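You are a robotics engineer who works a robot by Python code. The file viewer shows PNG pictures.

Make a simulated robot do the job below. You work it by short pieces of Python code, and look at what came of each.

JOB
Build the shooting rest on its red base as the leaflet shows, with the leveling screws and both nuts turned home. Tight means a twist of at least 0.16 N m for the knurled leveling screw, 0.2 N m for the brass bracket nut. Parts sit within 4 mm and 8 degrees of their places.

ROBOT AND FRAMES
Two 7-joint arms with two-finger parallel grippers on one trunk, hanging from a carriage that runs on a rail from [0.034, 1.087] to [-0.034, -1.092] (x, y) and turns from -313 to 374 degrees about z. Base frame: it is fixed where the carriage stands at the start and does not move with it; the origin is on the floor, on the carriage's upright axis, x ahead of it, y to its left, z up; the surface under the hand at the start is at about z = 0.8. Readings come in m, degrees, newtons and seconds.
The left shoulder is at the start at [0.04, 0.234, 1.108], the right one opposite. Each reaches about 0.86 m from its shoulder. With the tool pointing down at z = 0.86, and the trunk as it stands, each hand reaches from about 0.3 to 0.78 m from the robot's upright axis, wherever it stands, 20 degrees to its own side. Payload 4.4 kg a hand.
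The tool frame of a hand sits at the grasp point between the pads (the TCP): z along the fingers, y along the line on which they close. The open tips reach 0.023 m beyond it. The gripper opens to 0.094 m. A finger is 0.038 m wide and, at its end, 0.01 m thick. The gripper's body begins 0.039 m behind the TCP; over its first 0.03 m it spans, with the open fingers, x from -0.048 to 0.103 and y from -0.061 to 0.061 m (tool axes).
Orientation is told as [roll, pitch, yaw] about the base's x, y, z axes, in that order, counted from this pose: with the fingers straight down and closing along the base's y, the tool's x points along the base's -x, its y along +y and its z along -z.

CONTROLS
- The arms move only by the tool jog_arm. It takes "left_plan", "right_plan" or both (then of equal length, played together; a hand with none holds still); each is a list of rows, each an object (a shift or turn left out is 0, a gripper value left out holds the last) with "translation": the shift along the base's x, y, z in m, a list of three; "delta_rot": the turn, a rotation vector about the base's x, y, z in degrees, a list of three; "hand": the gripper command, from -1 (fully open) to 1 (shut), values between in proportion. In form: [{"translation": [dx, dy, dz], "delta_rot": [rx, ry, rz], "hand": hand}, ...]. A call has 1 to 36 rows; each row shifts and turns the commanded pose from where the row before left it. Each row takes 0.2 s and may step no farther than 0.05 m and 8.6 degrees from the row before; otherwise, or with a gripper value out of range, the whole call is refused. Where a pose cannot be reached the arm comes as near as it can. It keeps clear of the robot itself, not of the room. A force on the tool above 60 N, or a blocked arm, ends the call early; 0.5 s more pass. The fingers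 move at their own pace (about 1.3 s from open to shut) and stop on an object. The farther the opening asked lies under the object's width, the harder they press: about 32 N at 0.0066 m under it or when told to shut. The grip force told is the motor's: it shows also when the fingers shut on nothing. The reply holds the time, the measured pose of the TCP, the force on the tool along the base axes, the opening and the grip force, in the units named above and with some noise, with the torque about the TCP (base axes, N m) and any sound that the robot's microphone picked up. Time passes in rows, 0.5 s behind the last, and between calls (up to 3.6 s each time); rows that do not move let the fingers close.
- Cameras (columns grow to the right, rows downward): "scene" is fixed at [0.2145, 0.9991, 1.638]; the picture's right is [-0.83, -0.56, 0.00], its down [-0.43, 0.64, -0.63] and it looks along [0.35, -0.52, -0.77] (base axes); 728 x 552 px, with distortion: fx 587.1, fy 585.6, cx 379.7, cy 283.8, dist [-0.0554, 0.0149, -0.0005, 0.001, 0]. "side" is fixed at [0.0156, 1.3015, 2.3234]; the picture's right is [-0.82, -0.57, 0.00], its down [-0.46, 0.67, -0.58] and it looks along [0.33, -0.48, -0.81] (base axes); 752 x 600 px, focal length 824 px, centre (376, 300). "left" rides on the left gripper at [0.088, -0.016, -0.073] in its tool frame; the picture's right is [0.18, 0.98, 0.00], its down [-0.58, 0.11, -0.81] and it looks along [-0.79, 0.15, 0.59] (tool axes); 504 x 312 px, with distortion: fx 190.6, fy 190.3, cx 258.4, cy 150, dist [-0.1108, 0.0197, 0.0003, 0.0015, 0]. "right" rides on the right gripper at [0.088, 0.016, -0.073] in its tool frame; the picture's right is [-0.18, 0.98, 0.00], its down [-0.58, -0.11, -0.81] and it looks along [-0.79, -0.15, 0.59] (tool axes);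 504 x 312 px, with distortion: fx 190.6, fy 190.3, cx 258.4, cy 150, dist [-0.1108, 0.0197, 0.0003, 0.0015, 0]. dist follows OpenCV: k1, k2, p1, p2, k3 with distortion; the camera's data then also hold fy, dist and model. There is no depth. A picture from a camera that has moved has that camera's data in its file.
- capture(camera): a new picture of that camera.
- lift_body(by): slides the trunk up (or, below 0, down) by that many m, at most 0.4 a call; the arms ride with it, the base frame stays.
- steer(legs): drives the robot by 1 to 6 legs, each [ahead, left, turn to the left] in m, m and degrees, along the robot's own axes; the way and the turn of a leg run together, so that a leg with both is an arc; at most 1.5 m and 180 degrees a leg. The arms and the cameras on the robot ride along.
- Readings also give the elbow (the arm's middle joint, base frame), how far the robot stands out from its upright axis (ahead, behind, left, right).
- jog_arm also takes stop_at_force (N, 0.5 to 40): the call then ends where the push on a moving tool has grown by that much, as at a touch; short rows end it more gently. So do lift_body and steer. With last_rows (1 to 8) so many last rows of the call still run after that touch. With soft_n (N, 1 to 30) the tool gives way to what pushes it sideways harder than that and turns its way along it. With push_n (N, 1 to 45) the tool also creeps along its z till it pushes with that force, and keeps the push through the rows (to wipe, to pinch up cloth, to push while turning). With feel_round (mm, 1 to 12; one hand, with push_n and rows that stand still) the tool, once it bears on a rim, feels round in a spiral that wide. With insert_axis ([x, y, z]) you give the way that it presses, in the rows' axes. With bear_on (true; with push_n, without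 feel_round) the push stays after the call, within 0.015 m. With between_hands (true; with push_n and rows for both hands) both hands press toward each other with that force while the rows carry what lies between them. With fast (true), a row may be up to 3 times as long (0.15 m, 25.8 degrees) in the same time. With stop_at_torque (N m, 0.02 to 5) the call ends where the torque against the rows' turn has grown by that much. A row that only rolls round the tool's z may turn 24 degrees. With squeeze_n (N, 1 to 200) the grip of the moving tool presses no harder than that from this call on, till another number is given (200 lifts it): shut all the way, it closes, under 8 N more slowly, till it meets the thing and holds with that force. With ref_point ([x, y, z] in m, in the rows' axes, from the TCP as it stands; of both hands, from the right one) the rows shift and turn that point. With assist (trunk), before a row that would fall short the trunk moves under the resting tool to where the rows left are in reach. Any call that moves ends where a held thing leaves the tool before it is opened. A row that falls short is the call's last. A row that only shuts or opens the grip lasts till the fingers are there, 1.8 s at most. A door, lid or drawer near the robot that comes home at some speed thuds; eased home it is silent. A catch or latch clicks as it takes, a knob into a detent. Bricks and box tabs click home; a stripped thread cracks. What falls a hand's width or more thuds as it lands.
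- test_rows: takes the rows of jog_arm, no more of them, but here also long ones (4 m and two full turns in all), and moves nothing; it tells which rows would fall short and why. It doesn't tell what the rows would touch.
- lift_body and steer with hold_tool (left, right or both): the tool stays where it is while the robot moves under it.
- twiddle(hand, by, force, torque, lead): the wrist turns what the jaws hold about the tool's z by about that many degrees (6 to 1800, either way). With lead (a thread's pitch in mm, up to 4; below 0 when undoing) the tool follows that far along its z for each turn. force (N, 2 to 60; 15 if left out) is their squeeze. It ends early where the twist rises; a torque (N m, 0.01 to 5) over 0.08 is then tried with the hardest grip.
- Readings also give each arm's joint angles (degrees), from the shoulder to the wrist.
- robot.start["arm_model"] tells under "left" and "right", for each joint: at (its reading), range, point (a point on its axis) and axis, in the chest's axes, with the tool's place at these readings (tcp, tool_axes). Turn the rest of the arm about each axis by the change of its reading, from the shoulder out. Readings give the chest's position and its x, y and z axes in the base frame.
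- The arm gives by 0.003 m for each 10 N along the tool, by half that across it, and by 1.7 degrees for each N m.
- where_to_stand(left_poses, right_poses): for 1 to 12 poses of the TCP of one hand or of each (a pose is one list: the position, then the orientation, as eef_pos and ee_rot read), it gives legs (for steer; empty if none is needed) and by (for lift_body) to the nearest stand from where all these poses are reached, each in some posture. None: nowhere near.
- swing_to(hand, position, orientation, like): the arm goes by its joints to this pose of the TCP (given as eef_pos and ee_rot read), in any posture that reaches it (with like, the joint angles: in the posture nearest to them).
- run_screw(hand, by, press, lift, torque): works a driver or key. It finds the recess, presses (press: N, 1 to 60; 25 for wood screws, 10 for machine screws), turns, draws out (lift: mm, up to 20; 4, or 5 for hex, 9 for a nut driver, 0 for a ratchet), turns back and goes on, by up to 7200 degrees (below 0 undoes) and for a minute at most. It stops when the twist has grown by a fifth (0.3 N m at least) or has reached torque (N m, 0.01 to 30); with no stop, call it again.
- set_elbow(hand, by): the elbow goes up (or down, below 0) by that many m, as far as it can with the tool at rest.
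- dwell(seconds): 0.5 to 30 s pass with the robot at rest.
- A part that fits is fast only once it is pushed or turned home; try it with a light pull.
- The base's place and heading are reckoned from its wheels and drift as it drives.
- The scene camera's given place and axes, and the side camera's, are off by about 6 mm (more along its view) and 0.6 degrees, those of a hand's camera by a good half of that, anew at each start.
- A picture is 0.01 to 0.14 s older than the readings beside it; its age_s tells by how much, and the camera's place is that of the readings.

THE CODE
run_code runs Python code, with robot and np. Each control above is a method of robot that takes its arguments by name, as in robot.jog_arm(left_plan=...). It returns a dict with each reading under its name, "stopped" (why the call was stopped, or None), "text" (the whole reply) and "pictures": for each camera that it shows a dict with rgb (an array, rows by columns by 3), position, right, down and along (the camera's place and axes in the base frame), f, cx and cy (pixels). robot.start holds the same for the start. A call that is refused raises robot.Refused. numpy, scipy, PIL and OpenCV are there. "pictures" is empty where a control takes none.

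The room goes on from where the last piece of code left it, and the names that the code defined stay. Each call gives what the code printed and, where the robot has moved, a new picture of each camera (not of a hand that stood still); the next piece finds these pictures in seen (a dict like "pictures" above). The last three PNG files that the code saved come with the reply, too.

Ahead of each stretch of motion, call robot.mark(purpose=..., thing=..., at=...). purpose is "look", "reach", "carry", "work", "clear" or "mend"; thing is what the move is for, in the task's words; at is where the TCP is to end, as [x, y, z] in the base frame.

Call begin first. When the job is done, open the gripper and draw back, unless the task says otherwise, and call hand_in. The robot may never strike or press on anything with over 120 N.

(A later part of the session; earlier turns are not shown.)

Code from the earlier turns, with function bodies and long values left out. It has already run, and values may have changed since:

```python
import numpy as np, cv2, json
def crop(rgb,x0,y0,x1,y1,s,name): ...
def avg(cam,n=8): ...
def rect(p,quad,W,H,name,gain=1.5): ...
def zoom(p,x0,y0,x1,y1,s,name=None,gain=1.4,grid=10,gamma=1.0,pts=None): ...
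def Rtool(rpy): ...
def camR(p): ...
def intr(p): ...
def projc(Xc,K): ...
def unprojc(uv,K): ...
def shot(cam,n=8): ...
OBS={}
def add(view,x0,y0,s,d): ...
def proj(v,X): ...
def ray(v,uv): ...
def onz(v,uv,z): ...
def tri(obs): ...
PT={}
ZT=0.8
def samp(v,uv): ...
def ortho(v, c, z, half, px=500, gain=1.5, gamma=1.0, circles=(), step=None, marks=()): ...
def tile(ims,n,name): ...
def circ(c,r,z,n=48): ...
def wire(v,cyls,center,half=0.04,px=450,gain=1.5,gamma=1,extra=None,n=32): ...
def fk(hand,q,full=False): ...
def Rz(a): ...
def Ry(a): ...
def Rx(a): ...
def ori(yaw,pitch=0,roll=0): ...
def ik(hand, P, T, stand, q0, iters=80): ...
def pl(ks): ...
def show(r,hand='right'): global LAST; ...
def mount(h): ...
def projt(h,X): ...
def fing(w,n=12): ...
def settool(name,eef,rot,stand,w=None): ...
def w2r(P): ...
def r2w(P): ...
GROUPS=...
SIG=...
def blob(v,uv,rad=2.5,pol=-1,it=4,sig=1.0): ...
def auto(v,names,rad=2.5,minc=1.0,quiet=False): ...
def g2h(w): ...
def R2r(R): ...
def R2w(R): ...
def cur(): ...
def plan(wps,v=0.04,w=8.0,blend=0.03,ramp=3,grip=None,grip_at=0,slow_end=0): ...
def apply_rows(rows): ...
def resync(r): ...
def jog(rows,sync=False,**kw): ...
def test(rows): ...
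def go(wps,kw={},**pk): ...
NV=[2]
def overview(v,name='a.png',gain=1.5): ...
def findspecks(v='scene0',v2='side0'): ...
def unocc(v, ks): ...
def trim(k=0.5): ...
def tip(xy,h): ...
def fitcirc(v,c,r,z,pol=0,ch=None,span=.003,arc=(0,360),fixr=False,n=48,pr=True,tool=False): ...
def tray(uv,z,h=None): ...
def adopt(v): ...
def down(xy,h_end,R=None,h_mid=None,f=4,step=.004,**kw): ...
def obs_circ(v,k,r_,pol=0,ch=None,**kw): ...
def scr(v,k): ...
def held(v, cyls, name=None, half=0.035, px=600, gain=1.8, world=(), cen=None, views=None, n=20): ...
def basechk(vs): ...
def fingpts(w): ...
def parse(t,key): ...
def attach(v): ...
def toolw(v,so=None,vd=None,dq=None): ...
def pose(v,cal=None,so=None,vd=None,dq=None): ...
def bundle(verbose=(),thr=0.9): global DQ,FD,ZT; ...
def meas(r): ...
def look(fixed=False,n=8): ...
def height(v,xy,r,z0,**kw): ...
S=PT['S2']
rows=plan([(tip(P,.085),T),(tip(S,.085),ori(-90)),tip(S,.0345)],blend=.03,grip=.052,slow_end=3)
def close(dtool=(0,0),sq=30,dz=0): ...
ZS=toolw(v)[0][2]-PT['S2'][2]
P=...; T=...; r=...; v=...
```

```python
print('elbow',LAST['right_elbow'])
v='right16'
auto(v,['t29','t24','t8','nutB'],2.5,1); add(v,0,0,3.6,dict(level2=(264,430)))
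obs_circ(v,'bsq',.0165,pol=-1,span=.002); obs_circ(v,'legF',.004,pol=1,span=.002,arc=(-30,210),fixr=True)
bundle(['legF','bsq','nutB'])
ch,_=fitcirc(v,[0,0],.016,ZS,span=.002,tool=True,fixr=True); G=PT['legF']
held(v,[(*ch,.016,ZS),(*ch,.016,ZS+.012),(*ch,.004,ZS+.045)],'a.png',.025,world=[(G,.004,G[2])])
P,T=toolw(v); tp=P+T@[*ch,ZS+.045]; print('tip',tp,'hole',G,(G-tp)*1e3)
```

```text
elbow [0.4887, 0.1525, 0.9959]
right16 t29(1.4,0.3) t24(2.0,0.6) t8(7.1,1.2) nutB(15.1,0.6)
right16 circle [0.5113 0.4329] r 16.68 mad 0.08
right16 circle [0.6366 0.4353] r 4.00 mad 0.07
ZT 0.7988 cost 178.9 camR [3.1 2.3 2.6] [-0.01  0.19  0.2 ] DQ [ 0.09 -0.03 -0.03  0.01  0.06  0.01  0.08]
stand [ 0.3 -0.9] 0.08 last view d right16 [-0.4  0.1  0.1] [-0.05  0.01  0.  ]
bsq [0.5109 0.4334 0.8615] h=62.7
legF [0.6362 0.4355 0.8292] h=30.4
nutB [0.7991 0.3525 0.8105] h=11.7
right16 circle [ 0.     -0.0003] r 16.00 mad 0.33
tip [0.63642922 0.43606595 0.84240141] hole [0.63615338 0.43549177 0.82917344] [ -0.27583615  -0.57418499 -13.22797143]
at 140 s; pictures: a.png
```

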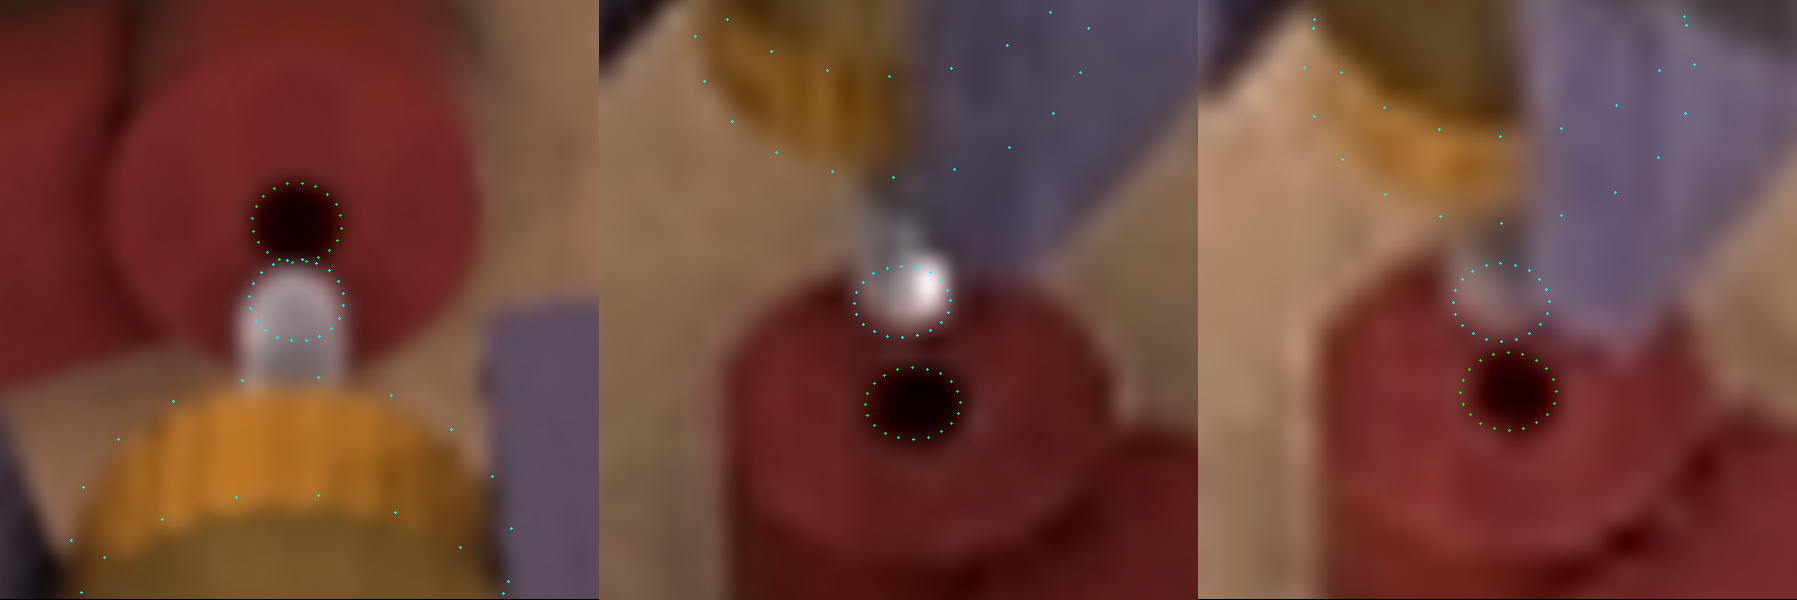

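```python
adopt(v); P,T=cur()
r=down(P[:2]+[-.0002,-.0002],.036,ori(-90),.070,f=3)
P,T=cur(); hh=(P[2]-.023-ZT)*1e3
if 40<hh<46:
    robot.mark(purpose='work',thing='knurled leveling screw',at=tip(G,.038).tolist())
    r=show(robot.twiddle(hand='right',by=1800,force=15,torque=0.22,lead=1.25)); resync(r); print('elbow',r['right_elbow'])
v=look(True); overview(v,gain=1.7); P,T=cur(); print(P,(P[2]-.023-ZT)*1e3); basechk(['scene%d'%NV[0]])
```

```text
time_s: 143.0 | eef_pos: [0.6361, 0.4362, 0.8636] | ee_rot: [0.3, -0.2, -90.2] | contact_force: [-1.0, -1.1, 0.5] | moment: [0.0, 0.02, 0.0] | gripper_width: 0.0308 | finger_force: 32.0 | joint angles: [57.2, 49.6, -56.8, 97.6, -110.0, 99.4, -23.3] | right joints allow a turn about the tool's z of: [200.0, -150.0] | robot x, y, heading: [0.013, 0.4878, 26.1] | chest position: [0.0151, 0.4834, 1.1117] | stopped in row 11 (right hand): the force on the tool changed by as much as was asked; the commanded pose now lies on the row's line, as far along as the tool got
STOPPED: stopped in row 11 (right hand): the force on the tool changed by as much as was asked; the commanded pose now lies on the row's line, as far along as the tool got
   meas-cmd mm [-0.2  0.9  6.4] deg [-0.16 -0.3  -0.14] world [0.6365 0.4367 0.8642] tip h 42.4
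time_s: 205.1 | eef_pos: [0.6355, 0.4353, 0.86] | ee_rot: [0.5, 0.5, 89.6] | contact_force: [0.2, 0.6, -1.1] | mean force: [-0.17, -0.05, -0.24] | moment: [0.02, -0.01, -0.04] | gripper_width: 0.0482 | finger_force: 0.1 | joint angles: [49.0, 45.0, -43.9, 97.0, -116.6, 106.7, 153.3] | robot x, y, heading: [0.013, 0.4878, 26.1] | chest position: [0.0151, 0.4834, 1.1118] | fingers rolled: 1080.0 | strokes: 7
elbow [0.4667, 0.1688, 0.9429]
view right17
[0.63587361 0.43579176 0.86063134] 38.82519738737133
scene17 [('legF', array([-6.74, -0.15]), np.float32(3.5)), ('legL', array([0.07, 0.13]), np.float32(10.7))]
at 205 s; pictures: scene, right, side, a.png
```

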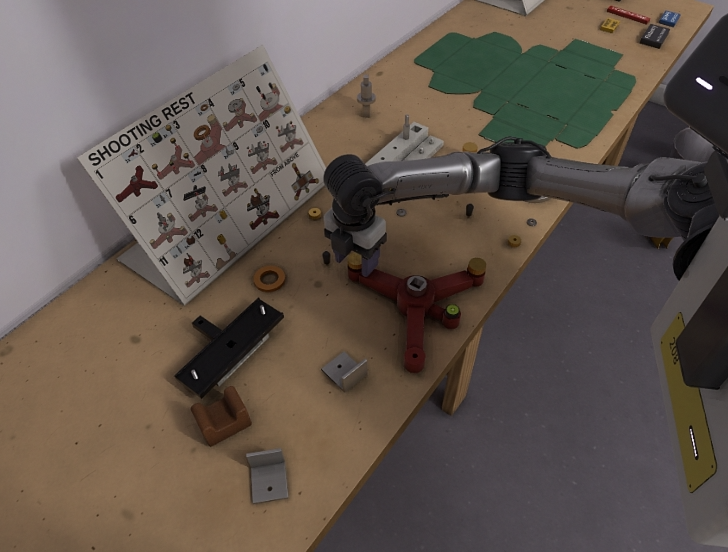

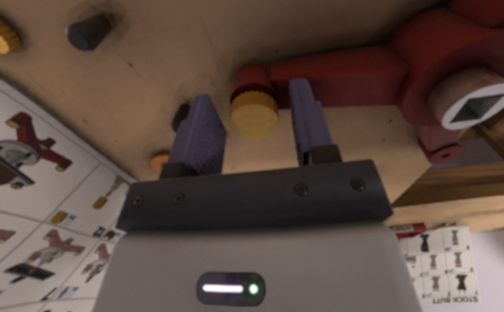

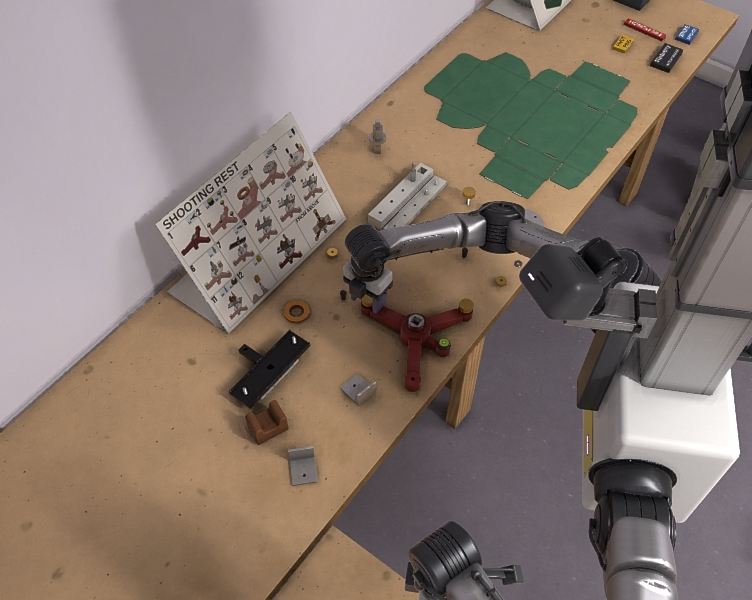

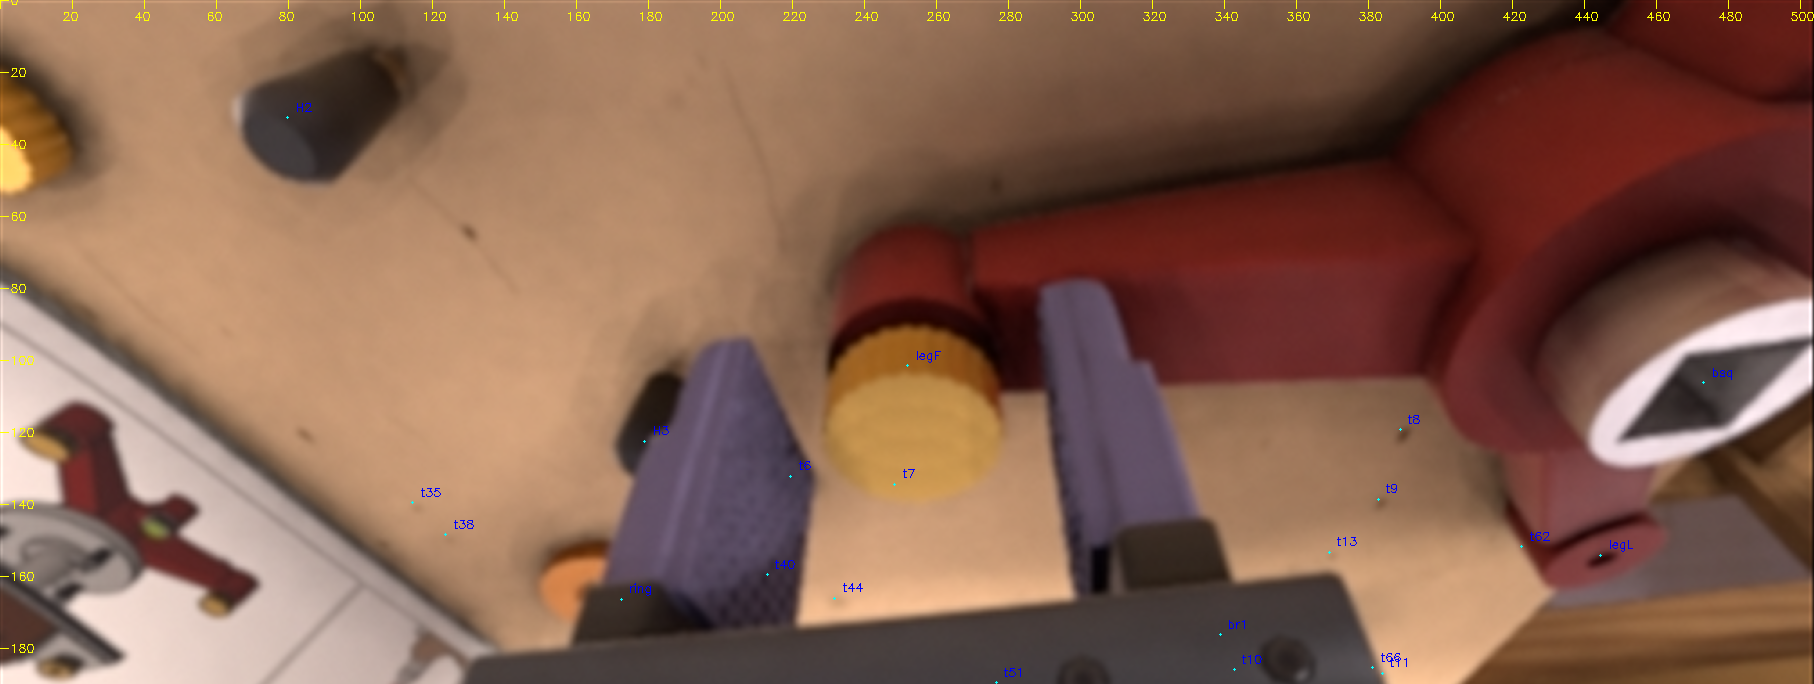

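```python
v='right17'
auto(v,['t35','t38','t44','t8','t9','t13'],2.5,1); add(v,0,0,3.6,dict(legL=(1603,557),H2=(280,146)))
add('right16',0,0,3.6,dict(H2=(1238,427),H3=(1192,187))); SIG.update(H2=.6,H3=.6)
r=show(robot.set_elbow(hand='right',by=0.2)); print('elbow',r['right_elbow'])
r=show(robot.twiddle(hand='right',by=720,force=15,torque=0.22,lead=1.25)); resync(r); print('elbow',r['right_elbow'])
v=look(True); overview(v,gain=1.7); P,T=cur(); print(P,(P[2]-.023-ZT)*1e3); basechk(['scene%d'%NV[0]])
```

```text
right17 t35(2.4,2.0) t38(1.7,1.9) t44(3.1,1.3) t8(6.2,1.7) t9(4.3,1.5) t13(1.7,1.2)
time_s: 207.5 | eef_pos: [0.6356, 0.4354, 0.8601] | ee_rot: [0.5, 0.4, 89.5] | contact_force: [1.3, -0.7, -0.2] | moment: [0.0, 0.0, -0.03] | gripper_width: 0.0482 | finger_force: 0.0 | joint angles: [100.8, 50.0, -120.7, 96.9, -85.0, 67.6, 160.6] | robot x, y, heading: [0.013, 0.4878, 26.1] | chest position: [0.0153, 0.4834, 1.1138]
elbow [0.5057, 0.1658, 1.1457]
time_s: 243.5 | eef_pos: [0.6362, 0.4364, 0.8581] | ee_rot: [0.3, -0.4, 158.3] | contact_force: [0.4, 0.5, -0.7] | mean force: [-0.3, 0.21, 0.21] | moment: [-0.03, 0.04, 0.02] | gripper_width: 0.0482 | finger_force: 0.1 | joint angles: [80.7, 53.7, -91.8, 97.0, -96.3, 81.8, 91.8] | robot x, y, heading: [0.013, 0.4878, 26.1] | chest position: [0.0154, 0.4835, 1.1138] | fingers rolled: 301.0 | strokes: 4 | stopped: the twist at the wrist rose to the torque asked for
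STOPPED: the twist at the wrist rose to the torque asked for
elbow [0.498, 0.1457, 1.0708]
view right18
[0.63658427 0.43676365 0.85871572] 36.90957360527158
scene18 [('legF', array([3.7 , 6.07]), np.float32(3.7)), ('legL', array([0.08, 0.16]), np.float32(10.8))]
at 244 s; pictures: scene, right, side, a.png
```

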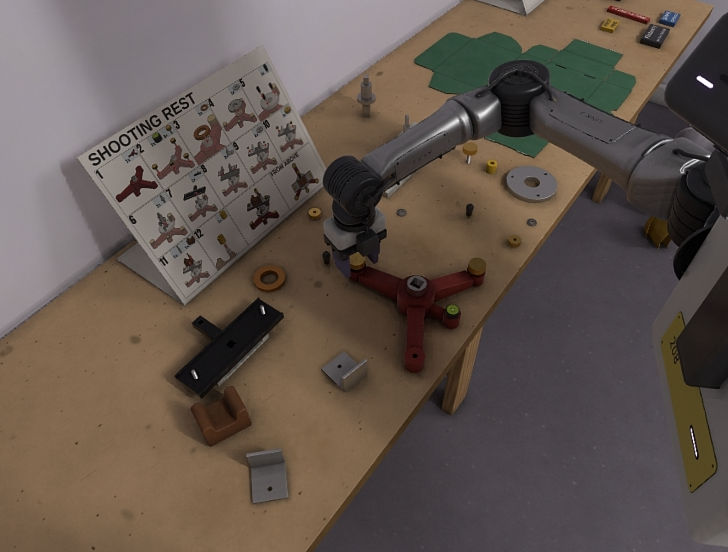

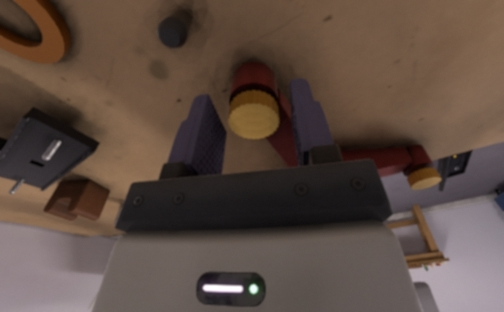

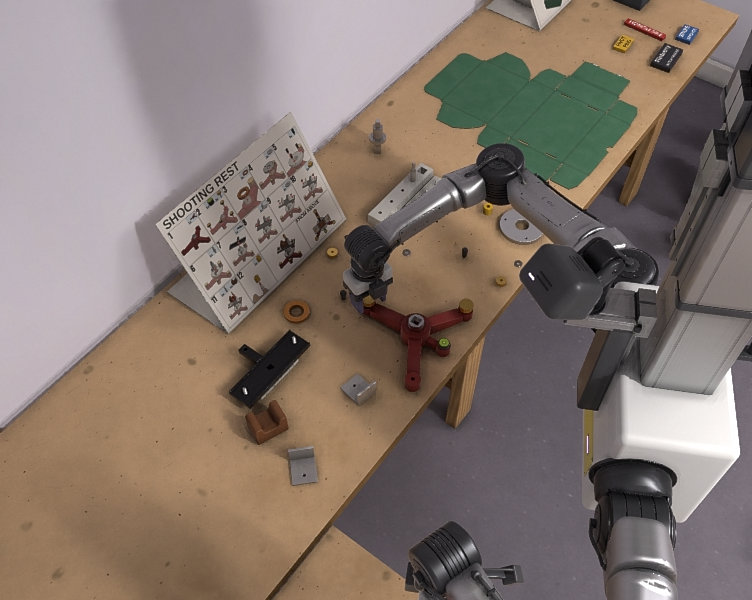

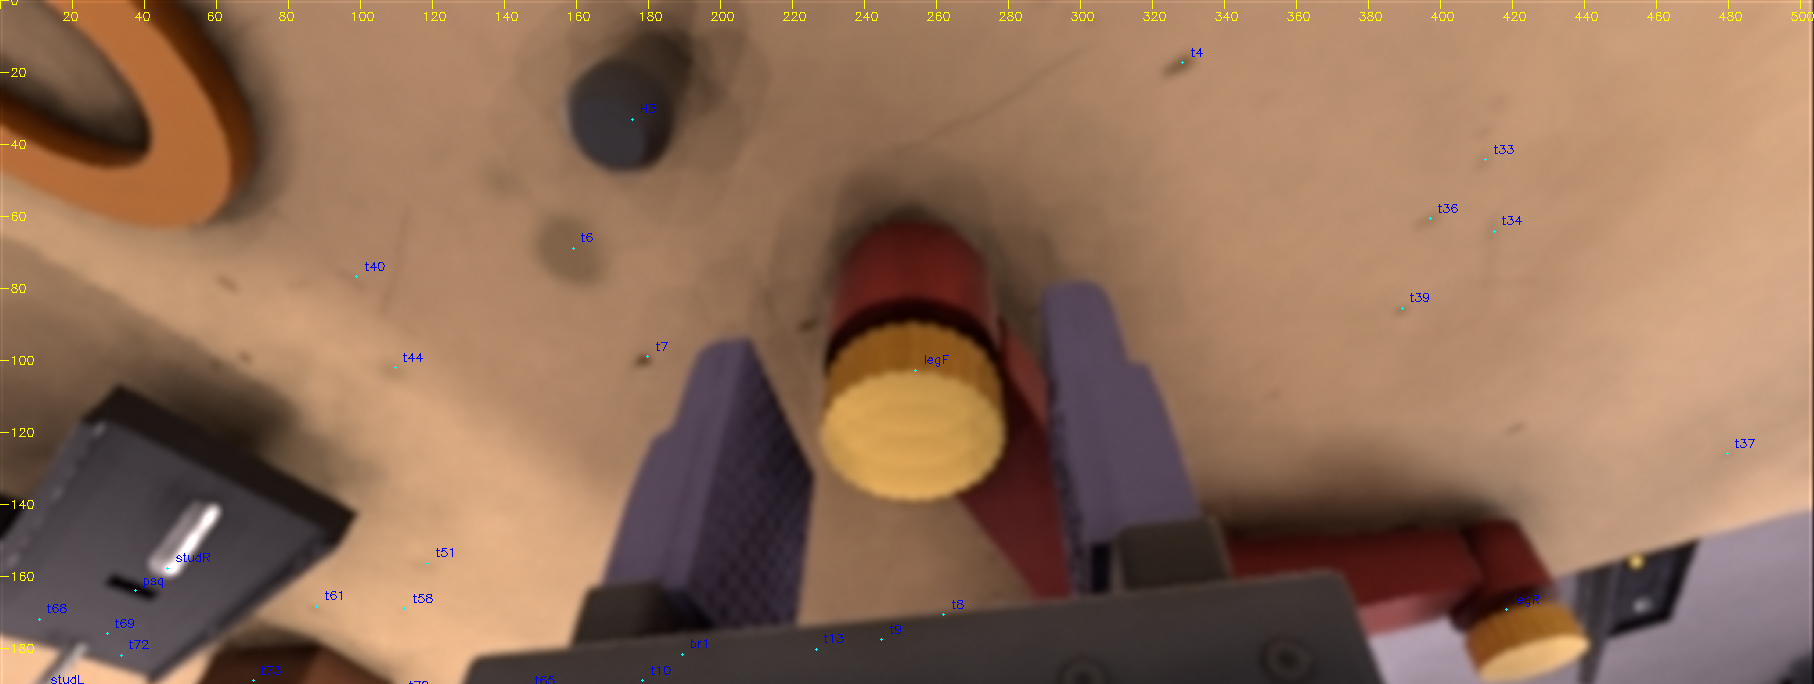

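```python
v='right18'
auto(v,['t4','t33','t34','t36','t39','t7','t44','t40','t37'],3,1); add(v,0,0,3.6,dict(t6=(569,252),psq=(132,587),H3=(613,135)))
bundle(['H2','H3','S1','psq']); height(v,PT['legF'],.016,ZT+.048,span=.002)
adopt(v); P,T=cur(); S=PT['S1']
robot.mark(purpose='reach',thing='knurled leveling screw',at=tip(S,.035).tolist())
rows=plan([(tip(P,.09),T),(tip(S,.09),ori(-90)),tip(S,.0345)],blend=.03,grip=.052,slow_end=3)
test(rows); r=jog(rows); v=look(); overview(v); print('elbow',r['right_elbow'])
c,_=fitcirc(v,[0,0],.016,toolw(v)[0][2]-S[2],span=.0025,tool=True)
```

```text
right18 t4(7.8,0.6) t33(2.0,0.9) t34(1.7,0.5) t36(2.8,0.6) t39(3.1,0.8) t7(8.8,1.6) t44(2.5,1.5) t40(1.6,1.6) t37(1.4,0.5)
ZT 0.7988 cost 201.6 camR [3.1 2.3 2.5] [-0.01  0.2   0.2 ] DQ [ 0.   -0.01  0.03  0.04  0.04  0.    0.07]
stand [ 0.3 -0.6] 0.07 last view d right18 [-0.5 -0.4 -0.5] [-0.01  0.   -0.06]
H2 [0.7178 0.369  0.8324] h=33.6
H3 [0.6971 0.4448 0.8324] h=33.6
S1 [0.6222 0.0288 0.8437] h=44.9
psq [0.7071 0.6912 0.829 ] h=30.2
right18 h 48.5 r 15.81 side off mm [-0.2 -0.3]
test: 21 every row is in reach
time_s: 248.1 | eef_pos: [0.6228, 0.0287, 0.8555] | ee_rot: [-0.1, 0.0, -89.9] | contact_force: [0.1, -0.3, -0.1] | moment: [0.01, 0.0, 0.02] | gripper_width: 0.0521 | finger_force: 0.0 | joint angles: [73.8, 95.2, -90.3, 88.9, -88.1, 73.6, -70.4] | right joints allow a turn about the tool's z of: [240.0, -100.0] | robot x, y, heading: [0.013, 0.4878, 26.1] | chest position: [0.0138, 0.4839, 1.1084]
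   meas-cmd mm [ 1.5  0.5 -0.7] deg [0.06 0.09 0.14] world [0.6237 0.0293 0.8556] tip h 33.8
view right19
elbow [0.3174, -0.0482, 1.11]
right19 circle [ 0.0009 -0.0003] r 15.51 mad 0.11
at 248 s; pictures: scene, right, side, a.png
```

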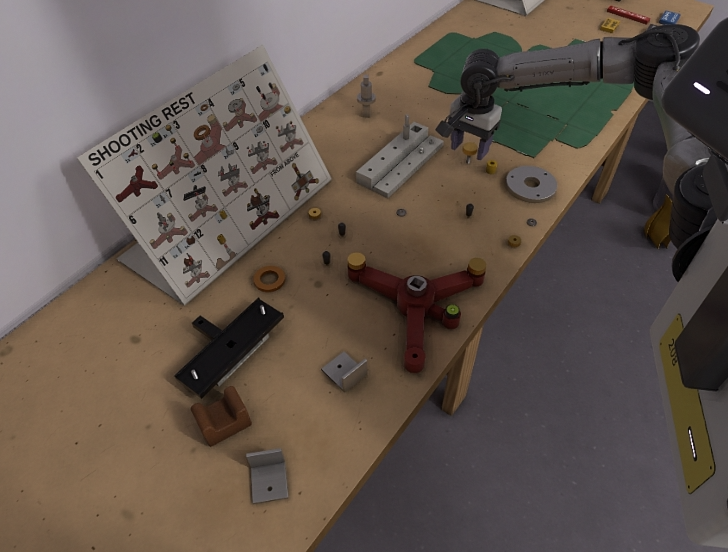

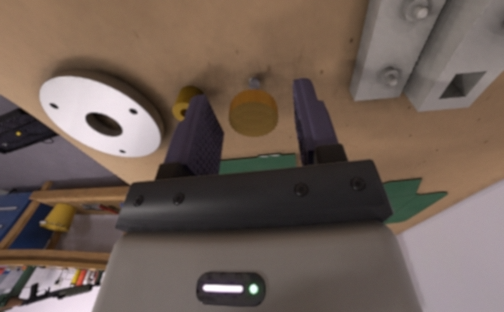

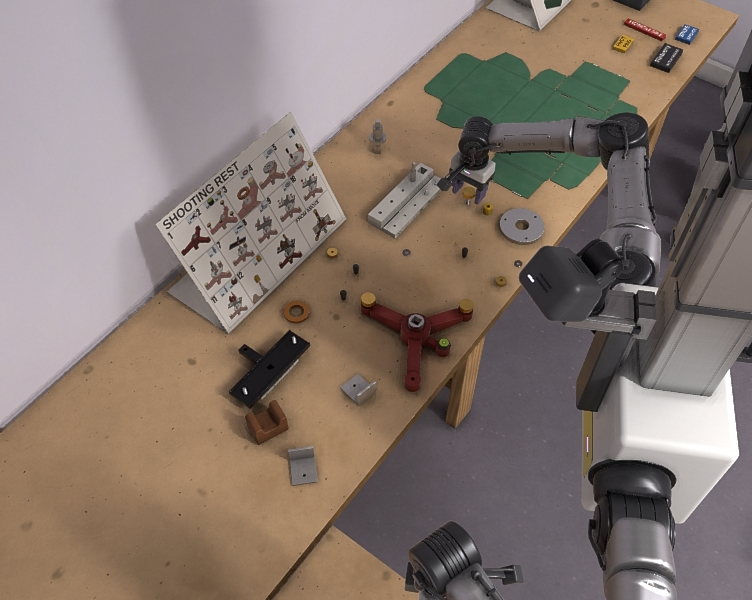

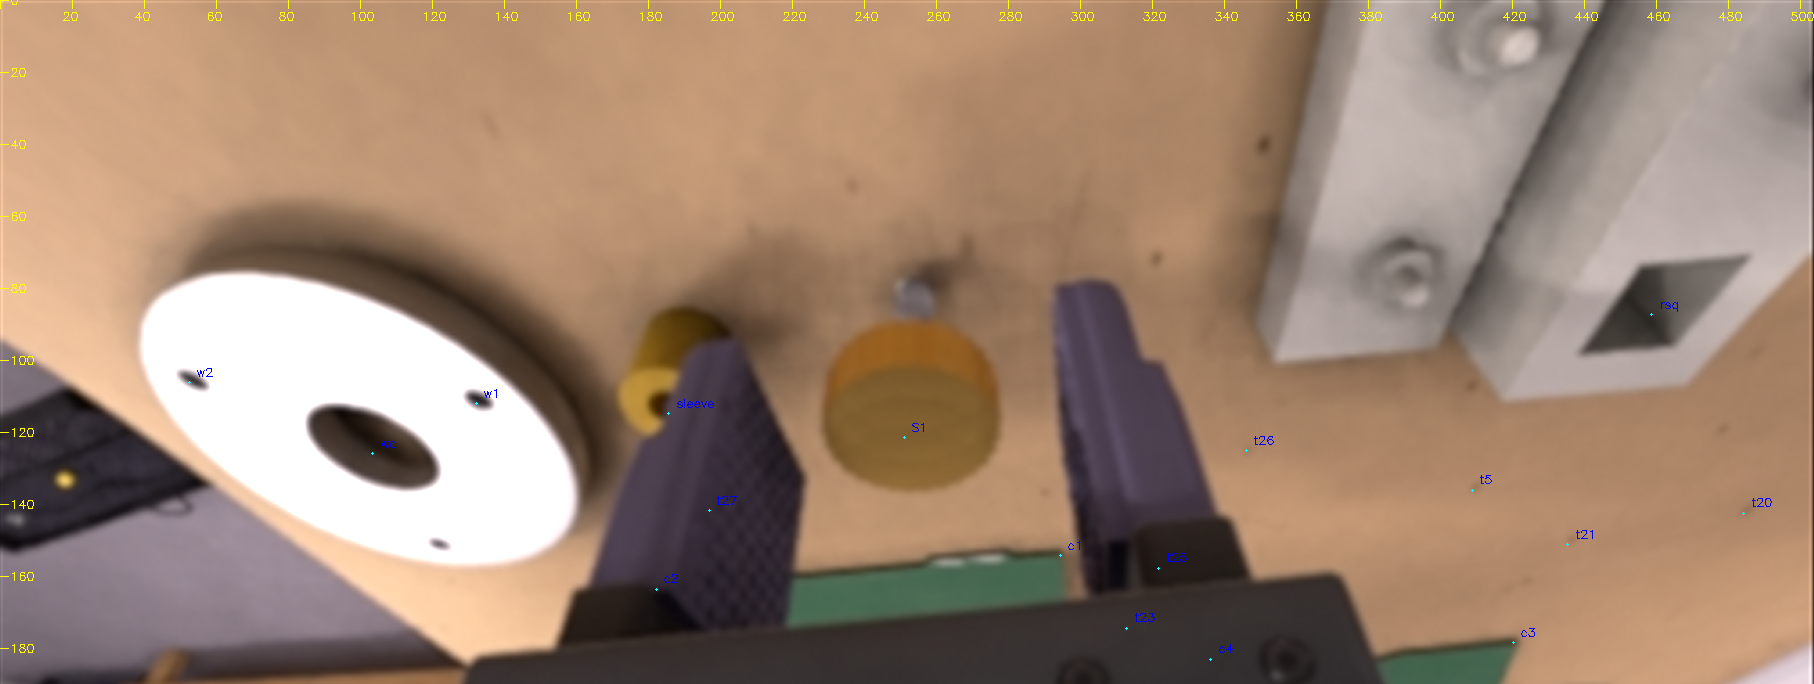

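```python
v='right19'
auto(v,['t26','t5','t21','t20'],3,1); add(v,0,0,3.6,dict(w1=(479,399),w2=(193,379),w3=(439,544),c1=(1064,551)))
obs_circ(v,'wc',.017,pol=1,span=.002); obs_circ(v,'S1',.016,span=.002)
add('right8',0,0,3.6,dict(w3=(112,293))); add('right10',0,0,3.6,dict(w3=(45,452))); GROUPS.append(('w1','w3'))
bundle(['S1','w1','w2','w3','wc']); adopt(v)
r=close(); v=look(); ZS=toolw(v)[0][2]-PT['S1'][2]
c,_=fitcirc(v,[0,0],.016,ZS,span=.002,tool=True,fixr=True); print(ZS)
if .028<r['right_gripper_width']<.033:
    G=PT['legL']; P,T=cur()
    robot.mark(purpose='carry',thing='knurled leveling screw',at=tip(G,.043).tolist())
    rows=plan([tip(P,.10),(tip(G,.125),ori(-60)),tip(G,.078)],blend=[.035,.03],slow_end=2); test(rows); r=jog(rows); v=look(True); overview(v);print('elbow',r['right_elbow'])
```

```text
right19 t26(2.2,0.7) t5(3.4,1.4) t21(3.3,1.9) t20(3.3,1.5)
right19 circle [0.4758 0.021 ] r 16.49 mad 0.11
right19 circle [0.6236 0.0294] r 15.50 mad 0.11
ZT 0.7986 cost 209.7 camR [3.1 2.3 2.6] [-0.02  0.21  0.19] DQ [-0.01  0.01  0.02  0.02  0.04 -0.02  0.02]
stand [ 0.4 -0.3] 0.05 last view d right19 [-0.6 -0.2  0.5] [-0.02  0.02 -0.07]
S1 [0.6228 0.0284 0.8434] h=44.8
w1 [0.5163 0.0285 0.8103] h=11.7
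w2 [0.4457 0.0523 0.8103] h=11.7
w3 [ 0.4604 -0.0206  0.8104] h=11.8
wc [0.4743 0.02   0.8103] h=11.7
time_s: 249.0 | eef_pos: [0.623, 0.0287, 0.8555] | ee_rot: [-0.1, 0.0, -89.9] | contact_force: [-1.1, -0.6, 0.9] | mean force: [-0.19, -0.01, 0.03] | moment: [0.0, -0.02, 0.01] | gripper_width: 0.031 | finger_force: 31.5 | joint angles: [73.8, 95.2, -90.3, 88.9, -88.1, 73.6, -70.4] | right joints allow a turn about the tool's z of: [240.0, -100.0] | robot x, y, heading: [0.013, 0.4878, 26.1] | chest position: [0.0139, 0.4839, 1.1084]
   meas-cmd mm [ 0.5  1.  -1. ] deg [0.02 0.04 0.05] world [0.6238 0.0291 0.8556] tip h 34.0
view right20
right20 circle [ 0.0005 -0.0001] r 16.00 mad 0.28
0.01267702971923157
test: 19 every row is in reach
time_s: 253.3 | eef_pos: [0.4457, 0.5409, 0.8991] | ee_rot: [0.1, 0.3, -60.3] | contact_force: [0.4, -0.2, -0.8] | moment: [0.01, 0.0, -0.02] | gripper_width: 0.031 | finger_force: 32.0 | joint angles: [79.1, 41.3, -85.7, 124.2, -98.4, 91.9, -11.2] | right joints allow a turn about the tool's z of: [190.0, -160.0] | robot x, y, heading: [0.013, 0.4878, 26.1] | chest position: [0.0148, 0.4832, 1.108]
   meas-cmd mm [-0.4  0.3 -0.4] deg [ 0.34  0.1  -0.26] world [0.4459 0.541  0.8992] tip h 77.6
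view right21
elbow [0.522, 0.2213, 1.0541]
at 253 s; pictures: scene, right, side, a.png
```

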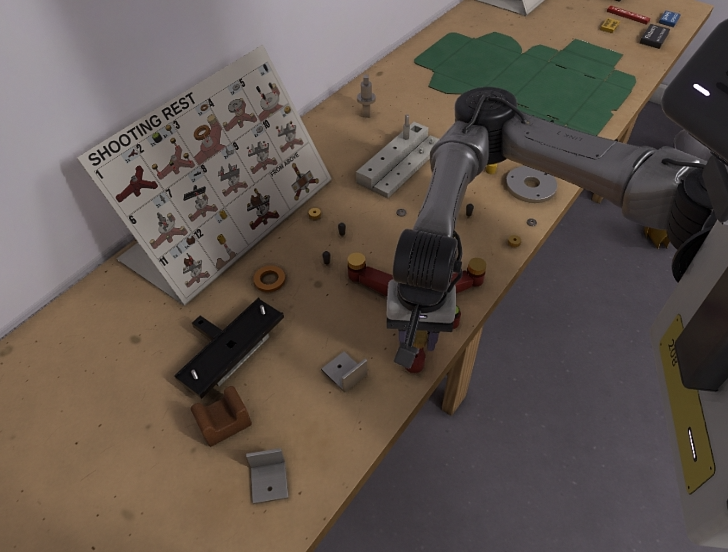

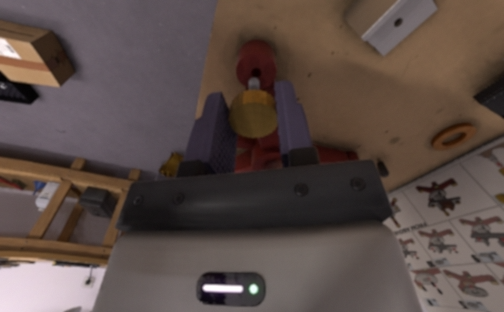

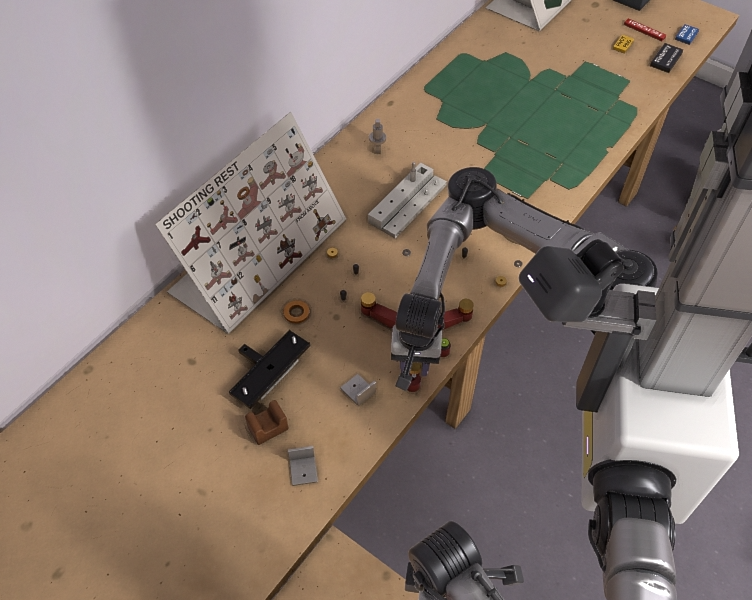

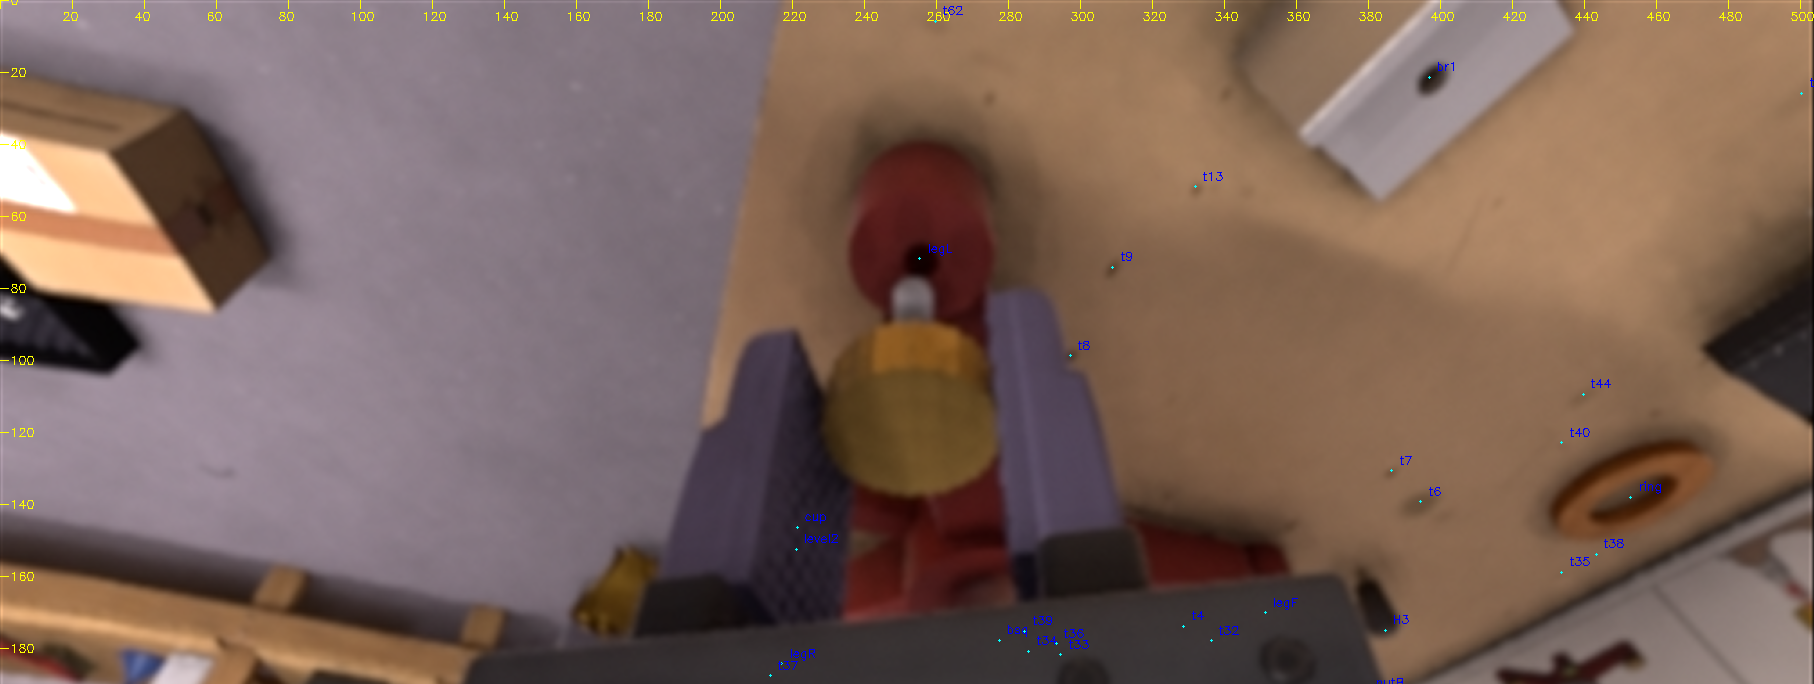

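```python
v='right21'
auto(v,['t13','t9','t7','t44','t40','t6'],2.5,1); obs_circ(v,'br1',.003,pol=1,span=.002); obs_circ(v,'legL',.004,pol=1,span=.002,arc=(0,240),fixr=True); obs_circ(v,'ring',.017,pol=0,span=.0025)
bundle(['legL','ring','br1'])
ch,_=fitcirc(v,[0,0],.016,ZS,span=.002,tool=True,fixr=True); G=PT['legL']
P,T=toolw(v); tp=P+T@[ch[0]-.0003,ch[1],ZS+.045]; d=G-tp; print('tip',tp,'hole',G,d*1e3)
adopt(v)
if np.linalg.norm(d[:2])<.003:
    r=down(P[:2]+d[:2],.036,ori(-60),.070,f=3)
    P,T=cur(); hh=(P[2]-.023-ZT)*1e3
    if 39<hh<46:
        robot.mark(purpose='work',thing='knurled leveling screw',at=tip(G,.038).tolist())
        r=show(robot.twiddle(hand='right',by=1800,force=15,torque=0.22,lead=1.25)); resync(r); print('elbow',r['right_elbow'])
v=look(True); overview(v,gain=1.7); P,T=cur(); print(P,(P[2]-.023-ZT)*1e3)
```

```text
right21 t13(4.9,0.9) t9(5.2,0.7) t7(4.1,0.8) t44(2.1,1.4) t6(3.0,1.6)
right21 circle [0.5469 0.6126] r 3.17 mad 0.11
right21 circle [0.4467 0.5405] r 4.00 mad 0.08
right21 circle [0.7666 0.5325] r 16.35 mad 0.29
  res right21 t6 [-1.53  0.87]
ZT 0.7986 cost 221.6 camR [3.  2.3 2.6] [-0.02  0.21  0.18] DQ [-0.02  0.    0.02  0.01  0.04 -0.03  0.02]
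stand [ 0.3 -0.4] 0.06 last view d right21 [-0.2  0.2 -0.3] [-0.01  0.04  0.14]
br1 [0.5458 0.613  0.803 ] h=4.4
legL [0.4463 0.5408 0.8286] h=30.0
ring [0.7631 0.5341 0.8066] h=8.1
right21 circle [-0.0003 -0.0003] r 16.00 mad 0.18
tip [0.44523643 0.54013771 0.84108049] hole [0.44626969 0.5407527  0.8286249 ] [  1.03325941   0.61499554 -12.45559287]
time_s: 256.0 | eef_pos: [0.4459, 0.5418, 0.8656] | ee_rot: [0.2, -0.3, -60.2] | contact_force: [0.1, -1.0, -0.1] | moment: [0.02, -0.04, -0.03] | gripper_width: 0.031 | finger_force: 32.1 | joint angles: [75.9, 40.9, -87.9, 122.8, -103.0, 90.0, -11.9] | right joints allow a turn about the tool's z of: [190.0, -160.0] | robot x, y, heading: [0.013, 0.4878, 26.1] | chest position: [0.0147, 0.4831, 1.1079] | stopped in row 11 (right hand): the force on the tool changed by as much as was asked; the commanded pose now lies on the row's line, as far along as the tool got
STOPPED: stopped in row 11 (right hand): the force on the tool changed by as much as was asked; the commanded pose now lies on the row's line, as far along as the tool got
   meas-cmd mm [-0.4  0.8  8. ] deg [-0.13 -0.27 -0.15] world [0.4459 0.5419 0.8656] tip h 44.0
time_s: 316.9 | eef_pos: [0.4466, 0.5414, 0.8604] | ee_rot: [0.6, -0.6, 129.0] | contact_force: [0.9, 0.3, 0.2] | mean force: [0.09, 0.31, -0.13] | moment: [0.0, 0.02, -0.02] | gripper_width: 0.0481 | finger_force: 0.0 | joint angles: [48.9, 34.1, -55.7, 122.3, -114.7, 112.7, 150.2] | robot x, y, heading: [0.013, 0.4878, 26.1] | chest position: [0.0154, 0.4834, 1.1072] | fingers rolled: 1070.0 | strokes: 7
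elbow [0.4687, 0.2359, 0.9097]
view right22
[0.44670245 0.54145873 0.8603994 ] 38.81442798385515
at 317 s; pictures: scene, right, side, a.png
```

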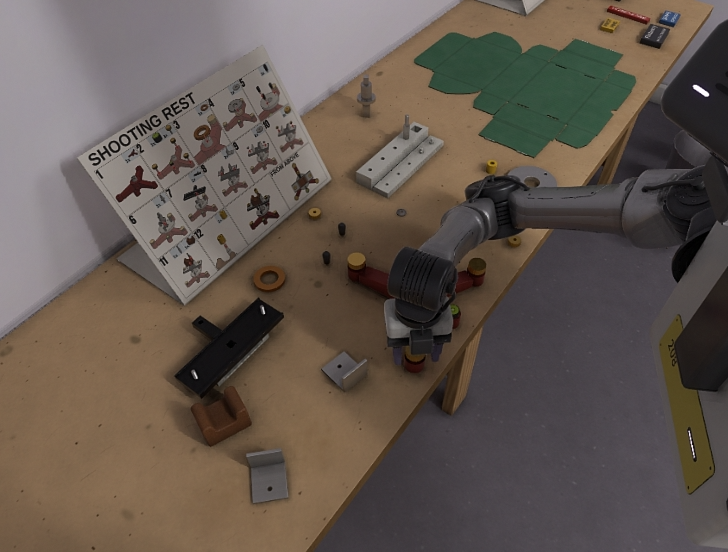

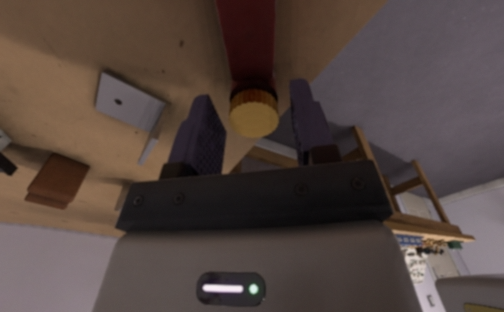

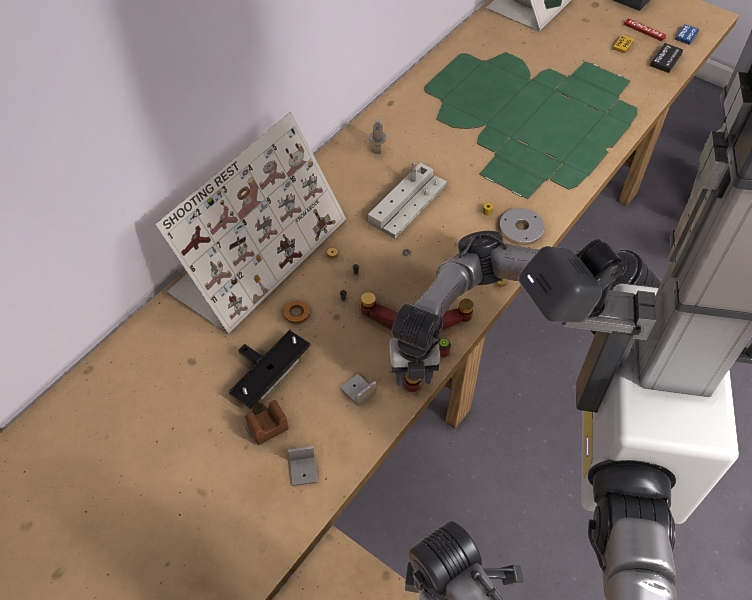

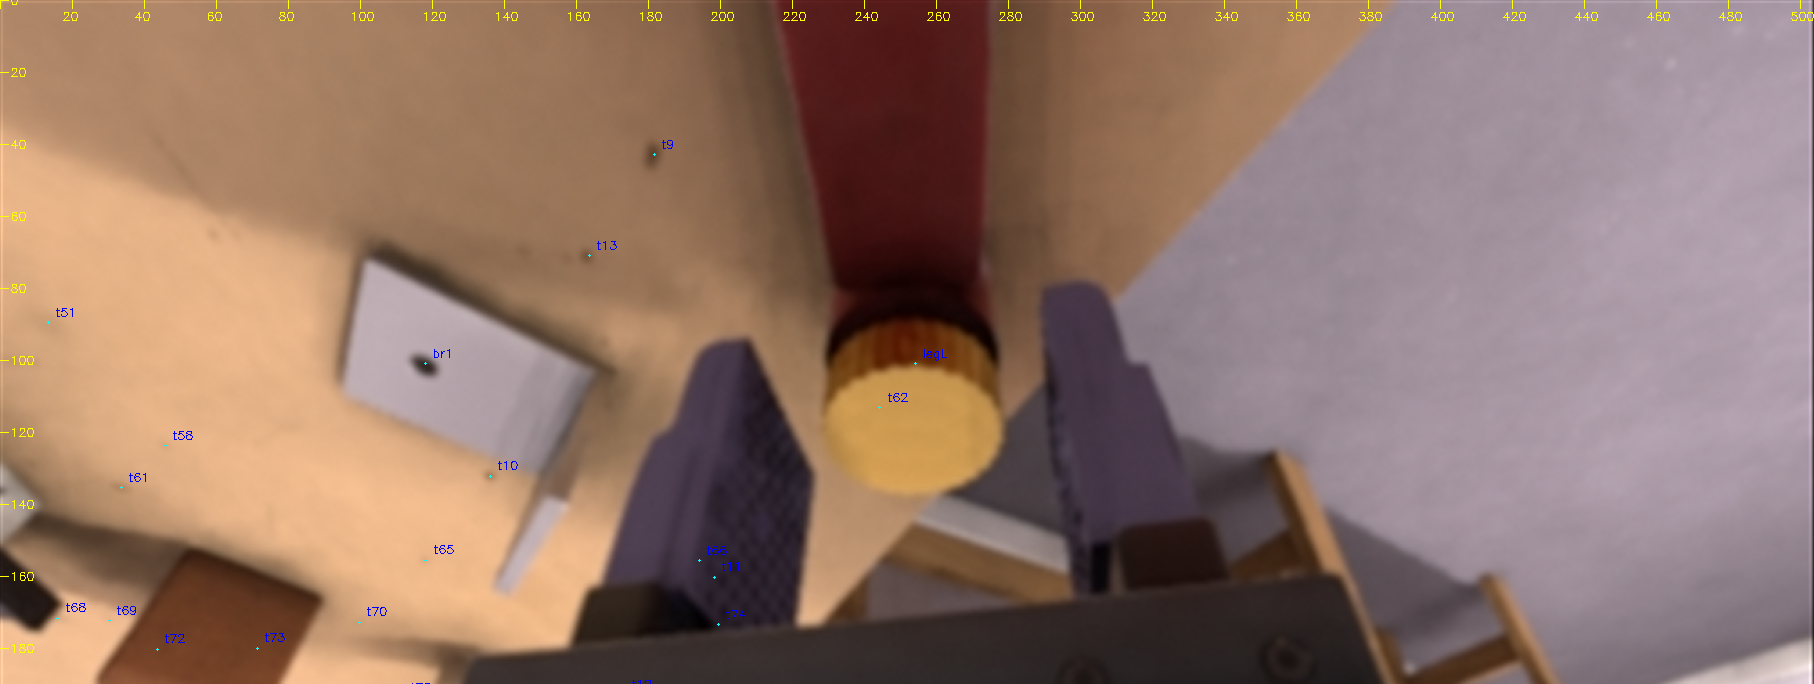

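```python
v='right22'; auto(v,['t13','t9','t10','t61','t51','t65'],2.5,1); obs_circ(v,'br1',.003,pol=1,span=.002)
r=show(robot.set_elbow(hand='right',by=0.3)); print('elbow',r['right_elbow'])
r=show(robot.twiddle(hand='right',by=720,force=15,torque=0.22,lead=1.25)); resync(r); print('elbow',r['right_elbow'])
v=look(True); overview(v,gain=1.7); P,T=cur(); print(P,(P[2]-.023-ZT)*1e3)
```

```text
right22 t13(5.0,0.7) t9(7.5,0.4) t10(6.2,0.2) t61(3.1,0.4) t65(1.9,0.2)
right22 circle [0.546  0.6137] r 2.92 mad 0.07
time_s: 319.3 | eef_pos: [0.4467, 0.5409, 0.8603] | ee_rot: [0.6, -0.6, 129.0] | contact_force: [0.5, 0.0, -0.1] | moment: [0.03, 0.01, -0.01] | gripper_width: 0.0481 | finger_force: 0.1 | joint angles: [110.7, 30.8, -130.9, 122.3, -89.0, 55.1, 161.8] | robot x, y, heading: [0.013, 0.4878, 26.1] | chest position: [0.0154, 0.4833, 1.1069]
elbow [0.5164, 0.2767, 1.2031]
time_s: 363.2 | eef_pos: [0.4458, 0.5412, 0.8591] | ee_rot: [-0.5, 0.5, -65.5] | contact_force: [-0.3, 0.3, -0.1] | mean force: [-0.14, 0.08, 0.06] | moment: [-0.02, 0.01, -0.06] | gripper_width: 0.0483 | finger_force: 0.1 | joint angles: [88.4, 40.2, -103.6, 122.3, -98.4, 77.9, -5.3] | robot x, y, heading: [0.013, 0.4878, 26.1] | chest position: [0.0154, 0.4834, 1.107] | fingers rolled: 360.0 | strokes: 5 | stopped: the twist at the wrist rose to the torque asked for
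STOPPED: the twist at the wrist rose to the torque asked for
elbow [0.5227, 0.2282, 1.091]
view right23
[0.44581546 0.54131058 0.85910477] 37.51979772907621
at 363 s; pictures: scene, right, side, a.png
```

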